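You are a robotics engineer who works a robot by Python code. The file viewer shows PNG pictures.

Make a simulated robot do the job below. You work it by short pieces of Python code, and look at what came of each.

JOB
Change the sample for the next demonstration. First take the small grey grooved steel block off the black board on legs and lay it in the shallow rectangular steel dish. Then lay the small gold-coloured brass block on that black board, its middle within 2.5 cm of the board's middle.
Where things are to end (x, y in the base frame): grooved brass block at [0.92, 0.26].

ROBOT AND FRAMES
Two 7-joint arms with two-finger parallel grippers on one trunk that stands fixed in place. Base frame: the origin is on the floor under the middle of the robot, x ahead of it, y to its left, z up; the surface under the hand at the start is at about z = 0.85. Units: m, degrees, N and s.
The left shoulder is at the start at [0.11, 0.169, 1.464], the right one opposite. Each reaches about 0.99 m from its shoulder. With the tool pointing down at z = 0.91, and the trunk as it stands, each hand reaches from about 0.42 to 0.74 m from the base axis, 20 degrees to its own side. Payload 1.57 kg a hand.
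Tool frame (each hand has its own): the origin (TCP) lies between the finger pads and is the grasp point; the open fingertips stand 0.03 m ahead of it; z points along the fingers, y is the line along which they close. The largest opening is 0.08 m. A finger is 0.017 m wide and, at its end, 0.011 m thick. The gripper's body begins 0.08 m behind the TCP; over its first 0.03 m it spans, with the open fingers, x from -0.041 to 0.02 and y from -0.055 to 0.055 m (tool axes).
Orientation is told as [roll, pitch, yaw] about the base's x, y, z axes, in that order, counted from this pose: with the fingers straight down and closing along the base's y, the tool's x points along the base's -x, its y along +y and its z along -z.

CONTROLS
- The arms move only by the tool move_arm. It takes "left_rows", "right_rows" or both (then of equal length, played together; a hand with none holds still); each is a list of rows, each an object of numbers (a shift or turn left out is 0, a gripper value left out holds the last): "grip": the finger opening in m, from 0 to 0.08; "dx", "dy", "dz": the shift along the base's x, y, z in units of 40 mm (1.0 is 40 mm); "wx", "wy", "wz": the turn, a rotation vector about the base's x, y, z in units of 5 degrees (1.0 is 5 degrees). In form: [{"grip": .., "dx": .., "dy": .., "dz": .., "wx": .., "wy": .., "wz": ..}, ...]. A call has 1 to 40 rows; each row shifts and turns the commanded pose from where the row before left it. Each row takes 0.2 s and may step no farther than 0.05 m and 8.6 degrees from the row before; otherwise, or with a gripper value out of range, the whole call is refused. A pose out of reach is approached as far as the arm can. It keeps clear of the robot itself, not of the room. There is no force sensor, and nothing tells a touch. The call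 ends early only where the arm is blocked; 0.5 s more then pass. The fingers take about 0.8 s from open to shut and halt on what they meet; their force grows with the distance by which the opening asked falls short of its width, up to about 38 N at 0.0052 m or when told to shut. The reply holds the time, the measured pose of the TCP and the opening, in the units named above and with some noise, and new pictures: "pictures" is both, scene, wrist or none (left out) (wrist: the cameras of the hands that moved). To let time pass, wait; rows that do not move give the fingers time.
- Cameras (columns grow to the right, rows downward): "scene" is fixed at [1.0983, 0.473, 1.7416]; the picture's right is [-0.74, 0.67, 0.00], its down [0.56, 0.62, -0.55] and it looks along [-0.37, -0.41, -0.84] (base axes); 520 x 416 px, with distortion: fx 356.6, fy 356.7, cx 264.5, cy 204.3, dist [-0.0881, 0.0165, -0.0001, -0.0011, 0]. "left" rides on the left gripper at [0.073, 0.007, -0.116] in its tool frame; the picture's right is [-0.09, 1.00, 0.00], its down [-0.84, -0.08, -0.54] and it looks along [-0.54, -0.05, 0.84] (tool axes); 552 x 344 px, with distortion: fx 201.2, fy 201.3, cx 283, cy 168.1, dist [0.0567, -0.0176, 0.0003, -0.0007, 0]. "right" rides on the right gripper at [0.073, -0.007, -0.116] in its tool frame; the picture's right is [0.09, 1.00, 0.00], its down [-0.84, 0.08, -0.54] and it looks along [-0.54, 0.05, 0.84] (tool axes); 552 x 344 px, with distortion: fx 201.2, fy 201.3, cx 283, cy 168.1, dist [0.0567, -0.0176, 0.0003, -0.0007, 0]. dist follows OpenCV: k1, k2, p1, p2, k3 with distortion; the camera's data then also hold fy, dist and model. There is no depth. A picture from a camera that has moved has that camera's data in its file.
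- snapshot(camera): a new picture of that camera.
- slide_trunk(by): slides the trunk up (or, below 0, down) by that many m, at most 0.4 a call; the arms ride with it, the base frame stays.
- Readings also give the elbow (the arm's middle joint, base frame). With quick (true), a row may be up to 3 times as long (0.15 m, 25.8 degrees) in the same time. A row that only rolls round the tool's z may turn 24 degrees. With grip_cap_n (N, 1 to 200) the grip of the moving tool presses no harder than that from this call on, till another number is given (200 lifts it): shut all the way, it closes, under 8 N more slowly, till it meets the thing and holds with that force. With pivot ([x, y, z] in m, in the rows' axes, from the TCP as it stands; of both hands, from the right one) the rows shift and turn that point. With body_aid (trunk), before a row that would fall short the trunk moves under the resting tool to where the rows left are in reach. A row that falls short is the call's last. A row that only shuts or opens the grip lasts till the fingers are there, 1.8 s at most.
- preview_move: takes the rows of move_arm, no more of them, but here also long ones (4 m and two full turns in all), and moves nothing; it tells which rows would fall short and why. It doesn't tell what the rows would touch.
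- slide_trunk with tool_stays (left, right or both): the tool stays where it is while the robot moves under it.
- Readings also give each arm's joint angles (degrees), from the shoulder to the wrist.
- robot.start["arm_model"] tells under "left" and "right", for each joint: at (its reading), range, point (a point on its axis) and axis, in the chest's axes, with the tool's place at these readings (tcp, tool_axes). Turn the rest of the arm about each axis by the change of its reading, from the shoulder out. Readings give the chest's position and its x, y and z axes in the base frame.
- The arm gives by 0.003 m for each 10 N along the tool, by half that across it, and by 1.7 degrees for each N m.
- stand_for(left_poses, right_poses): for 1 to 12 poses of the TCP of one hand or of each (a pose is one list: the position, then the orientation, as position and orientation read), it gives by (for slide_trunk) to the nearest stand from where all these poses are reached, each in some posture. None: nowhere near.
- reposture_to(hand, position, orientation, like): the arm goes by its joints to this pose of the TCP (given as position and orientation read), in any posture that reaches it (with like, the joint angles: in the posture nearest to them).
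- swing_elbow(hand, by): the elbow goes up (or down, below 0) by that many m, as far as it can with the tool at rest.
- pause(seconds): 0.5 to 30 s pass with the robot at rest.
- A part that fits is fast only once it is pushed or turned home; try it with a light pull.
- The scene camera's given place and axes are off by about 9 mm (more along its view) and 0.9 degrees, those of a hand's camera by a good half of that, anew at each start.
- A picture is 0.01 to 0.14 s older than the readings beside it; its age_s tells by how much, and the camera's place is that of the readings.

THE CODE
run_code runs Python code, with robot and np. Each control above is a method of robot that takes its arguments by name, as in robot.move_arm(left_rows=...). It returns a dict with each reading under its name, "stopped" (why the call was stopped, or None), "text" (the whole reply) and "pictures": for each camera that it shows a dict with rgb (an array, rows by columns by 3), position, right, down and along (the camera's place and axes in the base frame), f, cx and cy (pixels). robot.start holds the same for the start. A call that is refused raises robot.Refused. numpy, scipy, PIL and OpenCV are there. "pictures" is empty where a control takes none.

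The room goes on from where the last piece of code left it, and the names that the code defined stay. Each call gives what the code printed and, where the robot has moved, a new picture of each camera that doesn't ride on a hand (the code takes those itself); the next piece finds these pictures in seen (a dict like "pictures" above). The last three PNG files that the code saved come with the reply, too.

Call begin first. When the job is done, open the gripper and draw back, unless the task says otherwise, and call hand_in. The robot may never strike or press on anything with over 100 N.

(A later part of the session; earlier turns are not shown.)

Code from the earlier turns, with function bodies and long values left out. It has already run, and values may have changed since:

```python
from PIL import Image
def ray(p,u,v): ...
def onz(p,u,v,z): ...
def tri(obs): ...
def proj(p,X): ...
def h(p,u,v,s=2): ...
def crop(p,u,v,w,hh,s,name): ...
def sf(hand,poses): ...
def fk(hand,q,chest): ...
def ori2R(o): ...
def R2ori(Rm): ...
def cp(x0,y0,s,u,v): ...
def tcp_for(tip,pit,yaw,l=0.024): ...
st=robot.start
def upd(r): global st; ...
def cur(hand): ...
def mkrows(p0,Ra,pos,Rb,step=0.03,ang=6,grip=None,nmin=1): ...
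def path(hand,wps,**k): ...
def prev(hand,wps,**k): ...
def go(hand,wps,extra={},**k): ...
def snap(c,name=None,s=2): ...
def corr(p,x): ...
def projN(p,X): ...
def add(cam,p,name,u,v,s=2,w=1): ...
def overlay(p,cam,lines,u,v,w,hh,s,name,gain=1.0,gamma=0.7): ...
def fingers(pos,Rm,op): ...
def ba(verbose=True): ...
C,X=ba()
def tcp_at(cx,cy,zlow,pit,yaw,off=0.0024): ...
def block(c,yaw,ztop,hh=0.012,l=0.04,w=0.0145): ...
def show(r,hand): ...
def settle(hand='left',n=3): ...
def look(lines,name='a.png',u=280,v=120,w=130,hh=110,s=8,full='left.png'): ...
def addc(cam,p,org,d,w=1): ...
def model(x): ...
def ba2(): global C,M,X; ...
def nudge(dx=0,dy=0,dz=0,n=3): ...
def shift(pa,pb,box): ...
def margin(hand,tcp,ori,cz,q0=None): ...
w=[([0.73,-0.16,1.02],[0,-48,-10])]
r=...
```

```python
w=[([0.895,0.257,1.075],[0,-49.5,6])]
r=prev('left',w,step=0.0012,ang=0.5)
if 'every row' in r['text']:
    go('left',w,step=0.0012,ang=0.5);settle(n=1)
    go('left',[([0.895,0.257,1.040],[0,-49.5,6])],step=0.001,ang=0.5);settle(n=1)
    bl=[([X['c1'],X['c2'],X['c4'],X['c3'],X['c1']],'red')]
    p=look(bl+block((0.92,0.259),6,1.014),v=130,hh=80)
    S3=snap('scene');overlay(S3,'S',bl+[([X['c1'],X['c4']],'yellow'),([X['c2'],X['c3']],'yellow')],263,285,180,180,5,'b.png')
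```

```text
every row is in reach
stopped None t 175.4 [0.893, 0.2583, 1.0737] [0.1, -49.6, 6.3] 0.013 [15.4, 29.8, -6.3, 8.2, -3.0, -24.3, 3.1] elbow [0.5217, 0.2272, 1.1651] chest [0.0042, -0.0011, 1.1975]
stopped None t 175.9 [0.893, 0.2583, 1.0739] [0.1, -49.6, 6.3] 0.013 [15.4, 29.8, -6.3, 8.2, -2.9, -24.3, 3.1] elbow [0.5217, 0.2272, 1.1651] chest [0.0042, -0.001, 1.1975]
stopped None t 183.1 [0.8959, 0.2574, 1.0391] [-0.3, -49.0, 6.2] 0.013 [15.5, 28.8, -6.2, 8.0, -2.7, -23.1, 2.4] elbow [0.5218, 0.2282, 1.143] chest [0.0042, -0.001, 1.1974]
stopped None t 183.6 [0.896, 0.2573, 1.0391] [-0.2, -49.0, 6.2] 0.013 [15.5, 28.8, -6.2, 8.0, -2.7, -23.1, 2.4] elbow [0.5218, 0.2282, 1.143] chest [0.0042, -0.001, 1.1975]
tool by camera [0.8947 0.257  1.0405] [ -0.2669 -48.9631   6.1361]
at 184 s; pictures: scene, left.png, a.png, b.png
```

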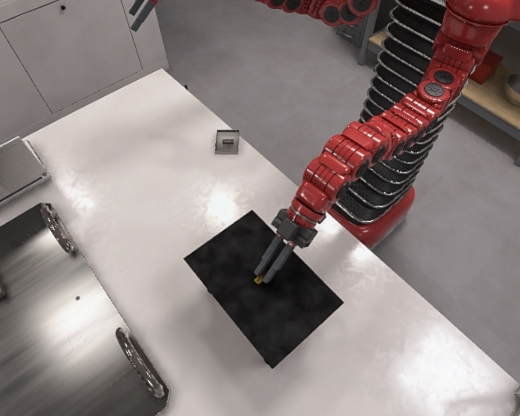

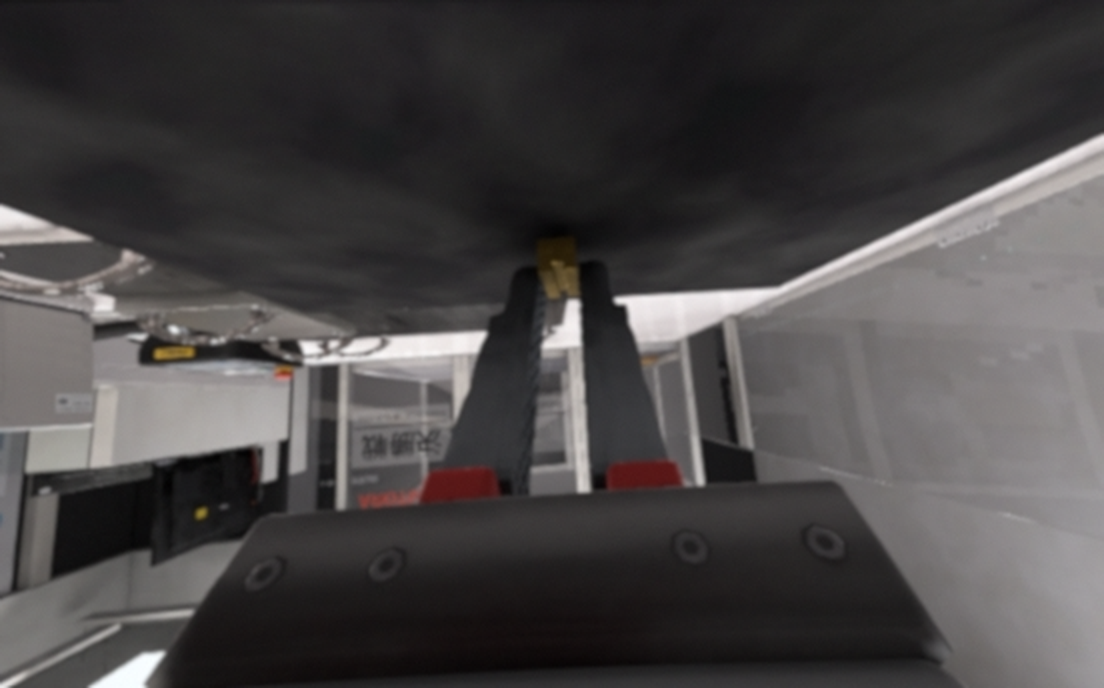

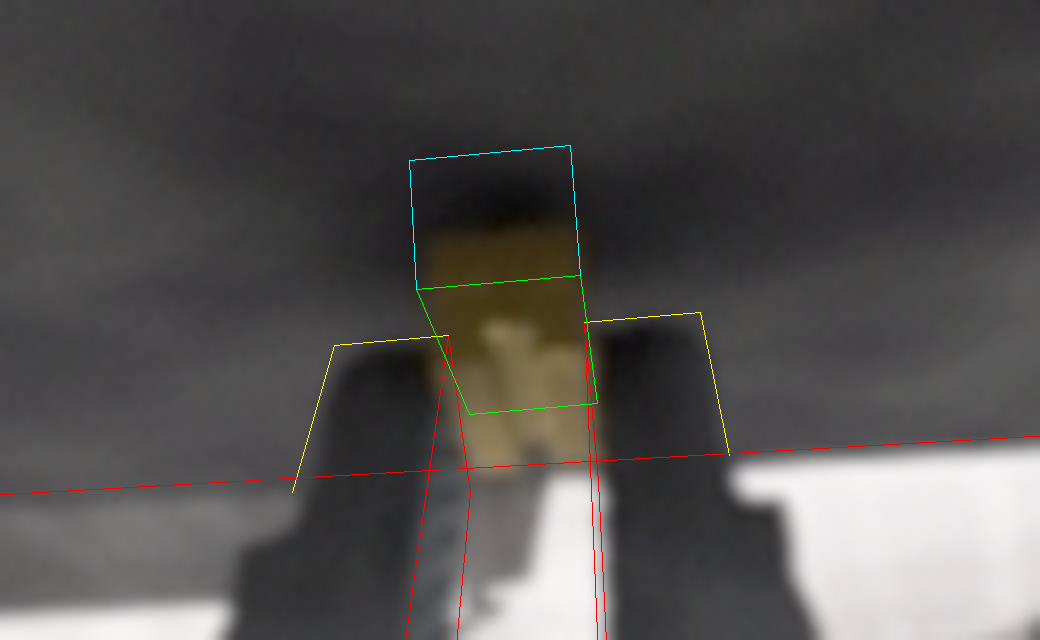

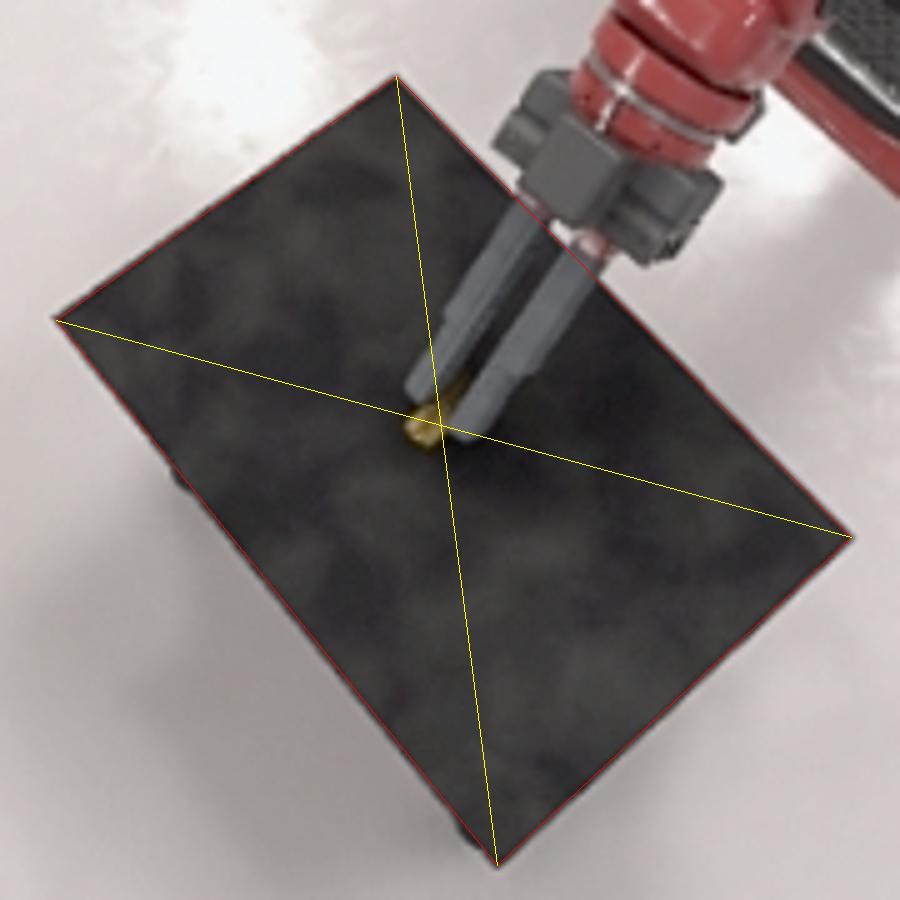

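```python
def bshift(pa,pb): return [tuple(float(k) for k in shift(pa,pb,b)) for b in[(340,120,400,160),(200,50,360,100),(268,115,290,150)]]
pa=p
for dz in(-0.003,-0.002,-0.0015):
    nudge(dz=dz,n=4);p=look([],v=130,hh=80,full=None);print(dz,bshift(pa,p));pa=p
```

```text
stopped None t 185.4 [0.8967, 0.2592, 1.0367] [-0.2, -49.0, 6.2] 0.013 [15.5, 28.8, -6.2, 7.9, -2.7, -22.9, 2.4] elbow [0.5181, 0.2267, 1.1438] chest [0.0042, -0.001, 1.1975]
tool by camera [0.8953 0.2574 1.0382] [ -0.2024 -49.033    5.9923]
-0.003 [(-0.625, 1.5, 0.996), (-1.125, 3.125, 0.974), (0.0, 0.5, 0.976)]
stopped None t 187.1 [0.8973, 0.2571, 1.0358] [-0.2, -49.0, 6.2] 0.013 [15.4, 28.7, -6.2, 8.0, -2.8, -22.9, 2.4] elbow [0.5188, 0.2275, 1.1375] chest [0.0042, -0.001, 1.1975]
tool by camera [0.8946 0.2565 1.0359] [ -0.2699 -48.9594   6.0322]
-0.002 [(-0.375, 1.5, 0.995), (1.0, 3.125, 0.974), (0.0, 0.0, 0.996)]
stopped None t 188.7 [0.8953, 0.2586, 1.0331] [-0.2, -49.0, 6.1] 0.013 [15.4, 28.5, -6.2, 8.2, -2.9, -23.0, 2.3] elbow [0.5206, 0.2247, 1.1369] chest [0.0041, -0.0011, 1.1975]
tool by camera [0.8937 0.2579 1.0341] [ -0.3655 -48.9478   6.2618]
-0.0015 [(0.0, 1.375, 0.994), (0.375, 3.625, 0.968), (0.0, 0.0, 0.995)]
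at 189 s; pictures: scene, a.png
```

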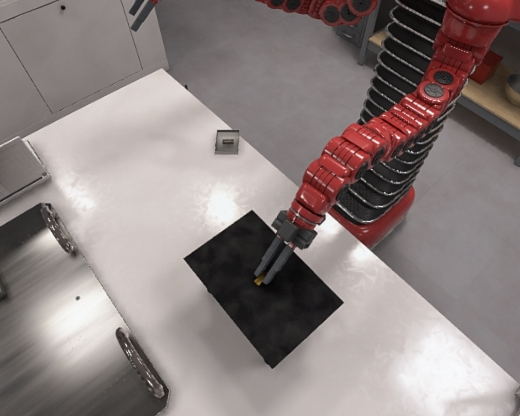

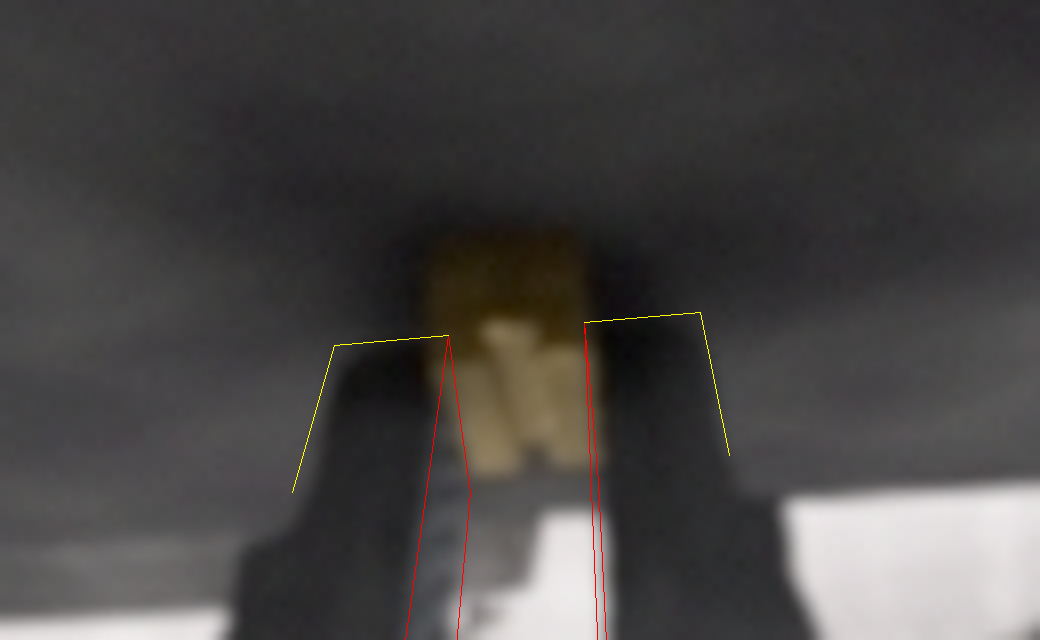

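```python
for dz in(-0.0012,-0.0012):
    nudge(dz=dz,n=3);p=look([],v=130,hh=80,full=None);b=bshift(pa,p);print(dz,b);pa=p
    if b[1][1]<1.0: break
```

```text
stopped None t 189.9 [0.8952, 0.2584, 1.0331] [-0.2, -49.1, 6.0] 0.013 [15.4, 28.5, -6.2, 8.1, -2.9, -22.9, 2.3] elbow [0.5205, 0.2247, 1.1369] chest [0.0035, -0.0012, 1.1975]
tool by camera [0.8936 0.2578 1.0341] [ -0.3534 -48.983    6.2421]
-0.0012 [(-0.125, 0.0, 1.0), (0.25, 0.25, 0.979), (0.0, 0.0, 0.999)]
at 190 s; pictures: scene, a.png
```

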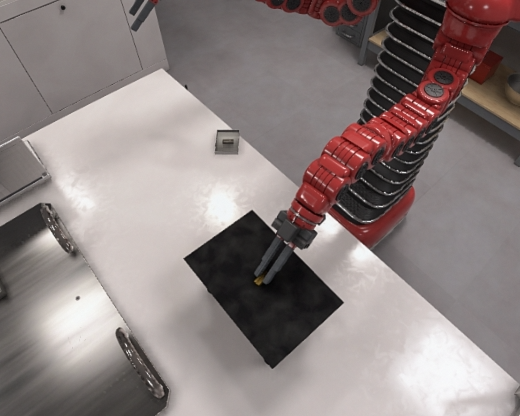

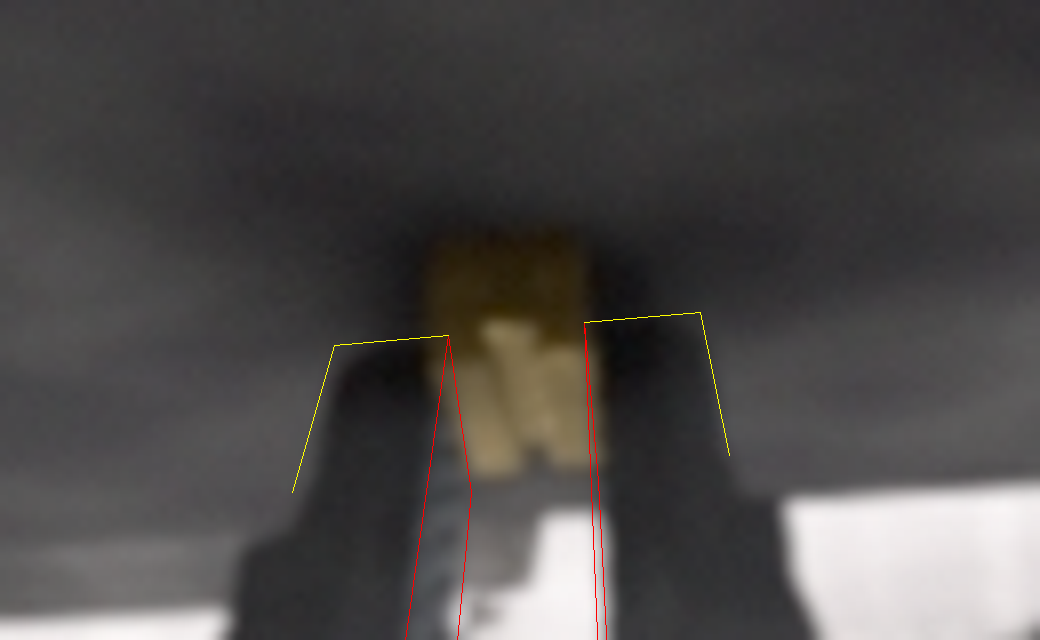

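```python
pa=p
r=upd(robot.move_arm(left_rows=[{'grip':0.018},{'grip':0.025},{'grip':0.035},{'grip':0.05},{}]));settle(n=1)
p=look([],v=130,hh=80,full=None);print(shift(pa,p,(272,118,286,150)),bshift(pa,p))
```

```text
stopped None t 192.4 [0.8958, 0.2567, 1.0311] [0.1, -49.0, 6.1] 0.0498 [15.4, 28.4, -6.2, 8.2, -3.1, -23.0, 2.3] elbow [0.5192, 0.2256, 1.1335] chest [0.0041, -0.0011, 1.1975]
tool by camera [0.8931 0.2575 1.0321] [ -0.2971 -48.8468   6.1162]
(np.float64(0.5), np.float64(1.5), 0.955) [(6.5, 0.125, 0.964), (2.125, -1.25, 0.842), (0.0, 1.375, 0.936)]
at 192 s; pictures: scene, a.png
```

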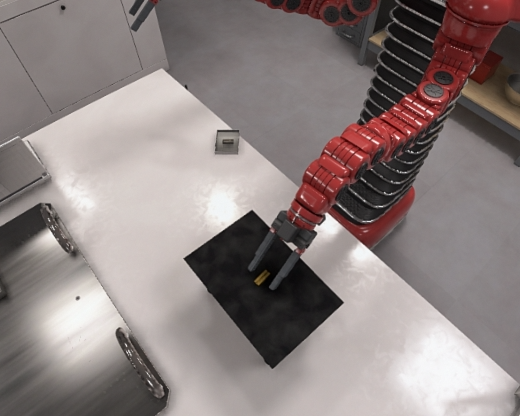

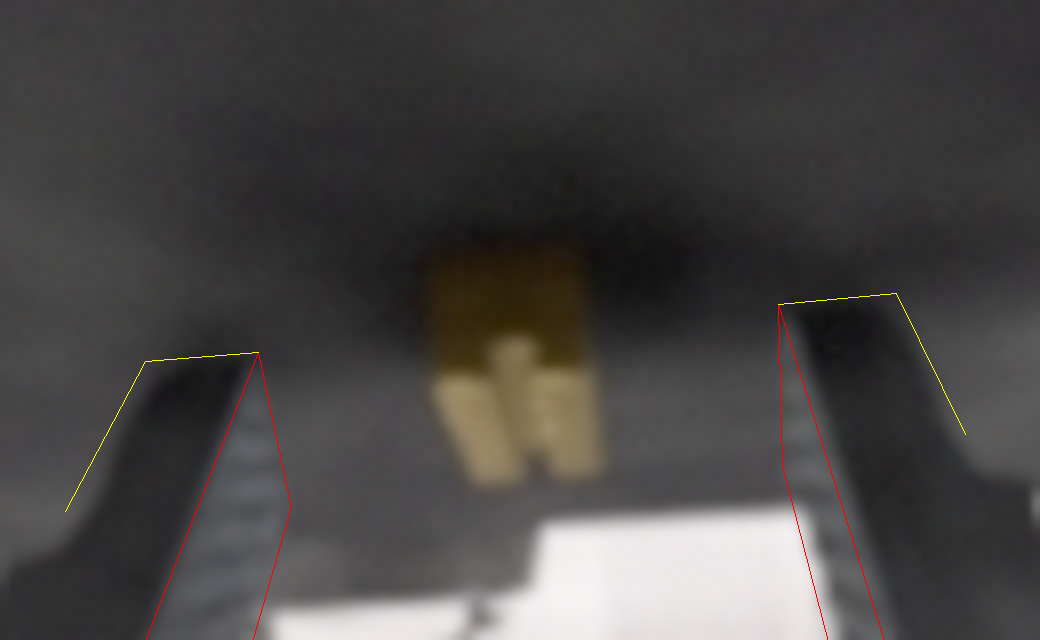

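```python
pos,Rm=cur('left')
go('left',[(pos+[-0.006,0,0.035],[0,-49.5,6])],step=0.001,ang=0.5)
go('left',[([0.865,0.255,1.11],[0,-49.5,6])],step=0.0015,ang=0.5,grip=0.08)
w=[([0.77,0.26,1.17],[0,-40,4])]
r=prev('left',w,step=0.003,ang=0.5)
if 'every row' in r['text']: go('left',w,step=0.003,ang=0.5)
settle(n=2)
pf=snap('left');Sf=snap('scene')
overlay(Sf,'S',bl+[([X['c1'],X['c4']],'yellow'),([X['c2'],X['c3']],'yellow')],263,285,180,180,5,'a.png')
overlay(Sf,'S',[([X['d1'],X['d2'],X['d3'],X['d4'],X['d1']],'red')],220,145,70,56,14,'b.png',gamma=1)
Image.fromarray(pf['rgb']).resize((1104,688),Image.LANCZOS).save('left.png')
def gold(p,box):
    x0,y0,x1,y1=box;a=p['rgb'][y0:y1,x0:x1].astype(int);m=(a[...,0]-a[...,2]>35)&(a[...,1]-a[...,2]>22);v,u=np.nonzero(m);return u.mean()+x0,v.mean()+y0,m.sum()
g=gold(Sf,(235,255,290,305));print('scene',g,onz(corr(Sf,C['S']),g[0],g[1],1.011))
g=gold(pf,(230,40,330,140));print('left',g,onz(corr(pf,C['L']),g[0],g[1],1.011))
print('board middle',np.mean([X[c] for c in('c1','c2','c3','c4')],0))
```

```text
stopped None t 199.9 [0.8893, 0.2583, 1.067] [-0.1, -49.8, 5.9] 0.0498 [15.5, 28.8, -6.3, 9.5, -2.8, -24.9, 2.1] elbow [0.5188, 0.2278, 1.1528] chest [0.0041, -0.0011, 1.1975]
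stopped None t 207.0 [0.8655, 0.2533, 1.1123] [-0.3, -49.0, 6.8] 0.0799 [15.3, 28.9, -6.5, 12.5, -3.5, -29.1, 2.5] elbow [0.509, 0.2215, 1.1676] chest [0.004, -0.0011, 1.1975]
every row is in reach
stopped None t 215.4 [0.7719, 0.2609, 1.1685] [-0.3, -40.3, 3.7] 0.0799 [30.1, 28.4, -16.3, 18.1, -6.4, -39.2, 0.0] elbow [0.4803, 0.2464, 1.2139] chest [0.0043, 0.0001, 1.2199]
stopped None t 216.4 [0.7718, 0.2609, 1.1687] [-0.3, -40.3, 3.7] 0.0799 [30.1, 28.4, -16.3, 18.1, -6.3, -39.2, 0.0] elbow [0.4803, 0.2464, 1.2139] chest [0.0042, 0.0001, 1.2199]
scene (np.float64(261.4251968503937), np.float64(277.37795275590554), np.int64(127)) [0.9176 0.2572 1.011 ]
left (np.float64(275.0875), np.float64(96.98125), np.int64(160)) [0.9191 0.2569 1.011 ]
board middle [0.9198 0.2579 1.001 ]
at 216 s; pictures: scene, a.png, b.png, left.png
```

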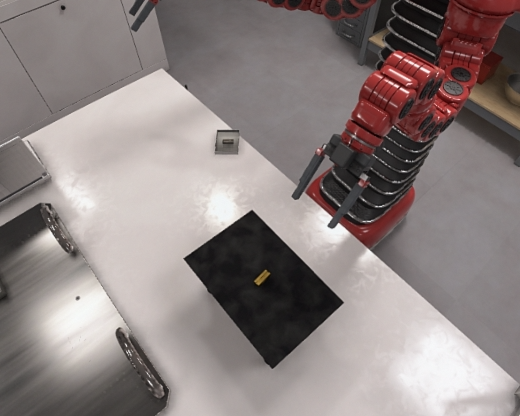

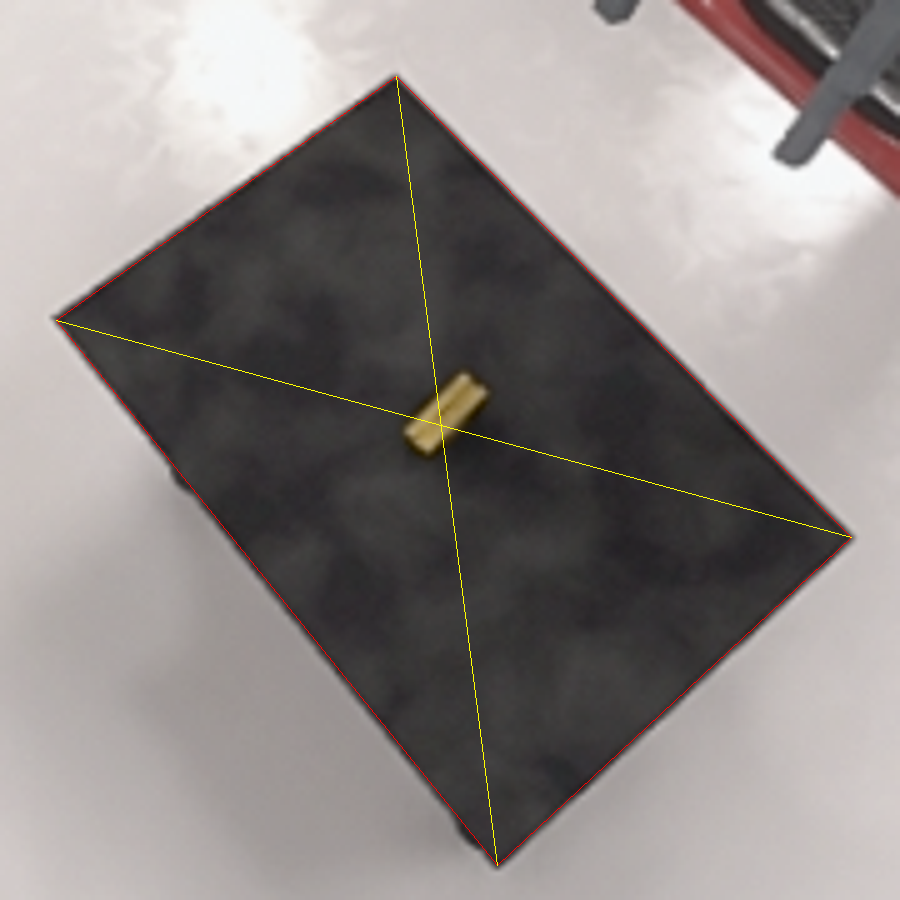

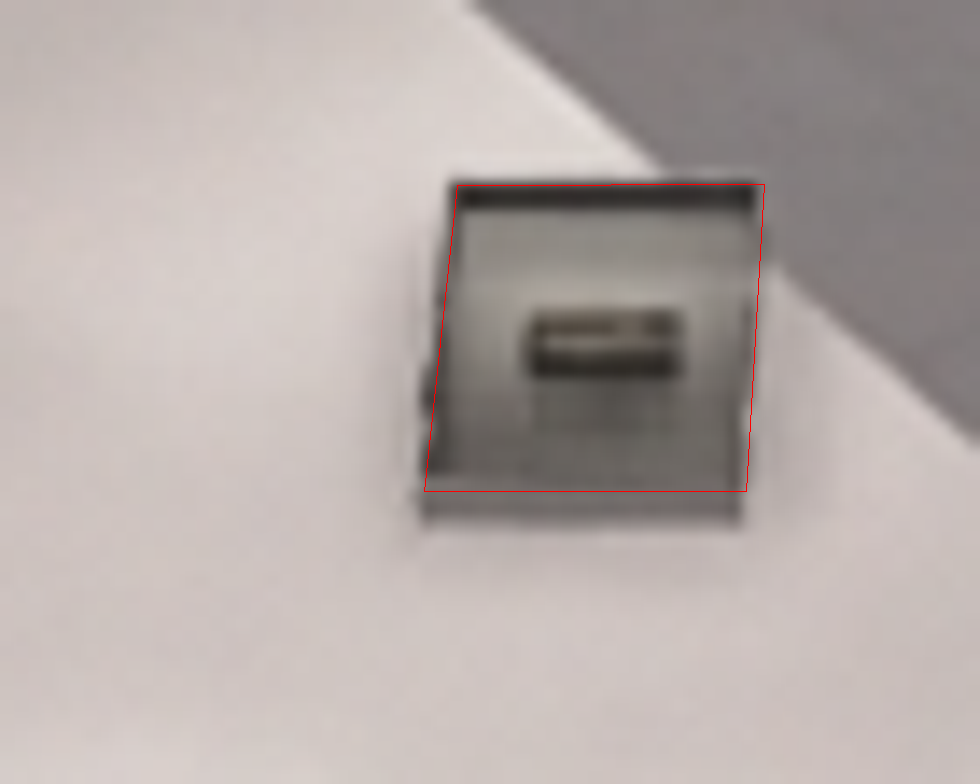

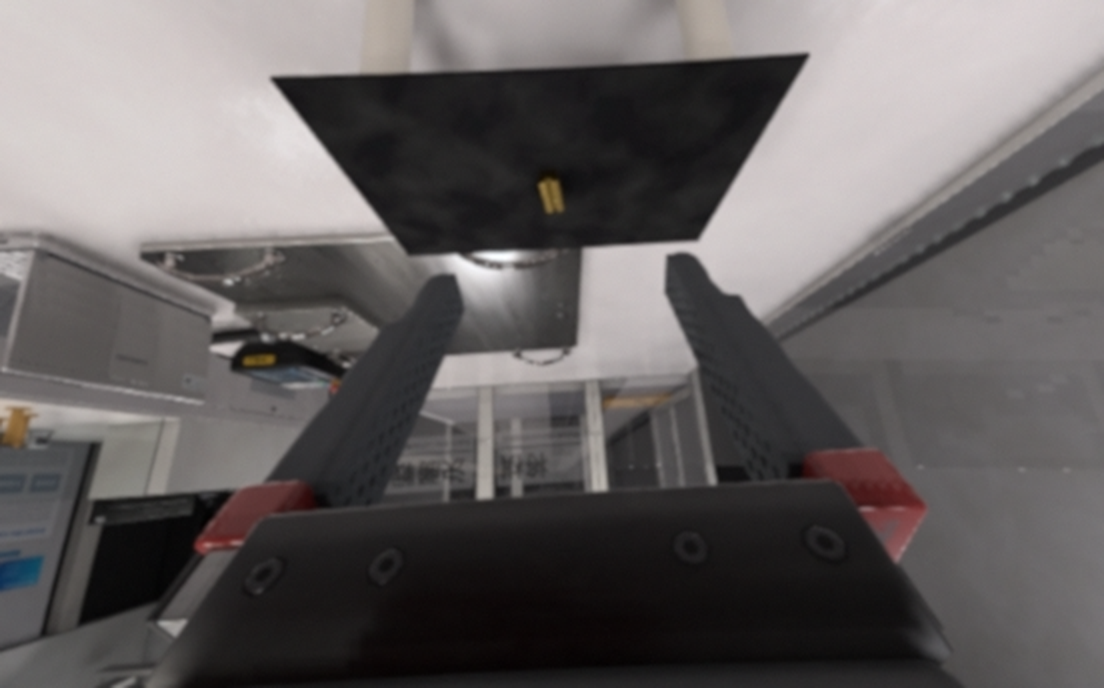

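Request:
hand_in()

```text
Handed in.
```

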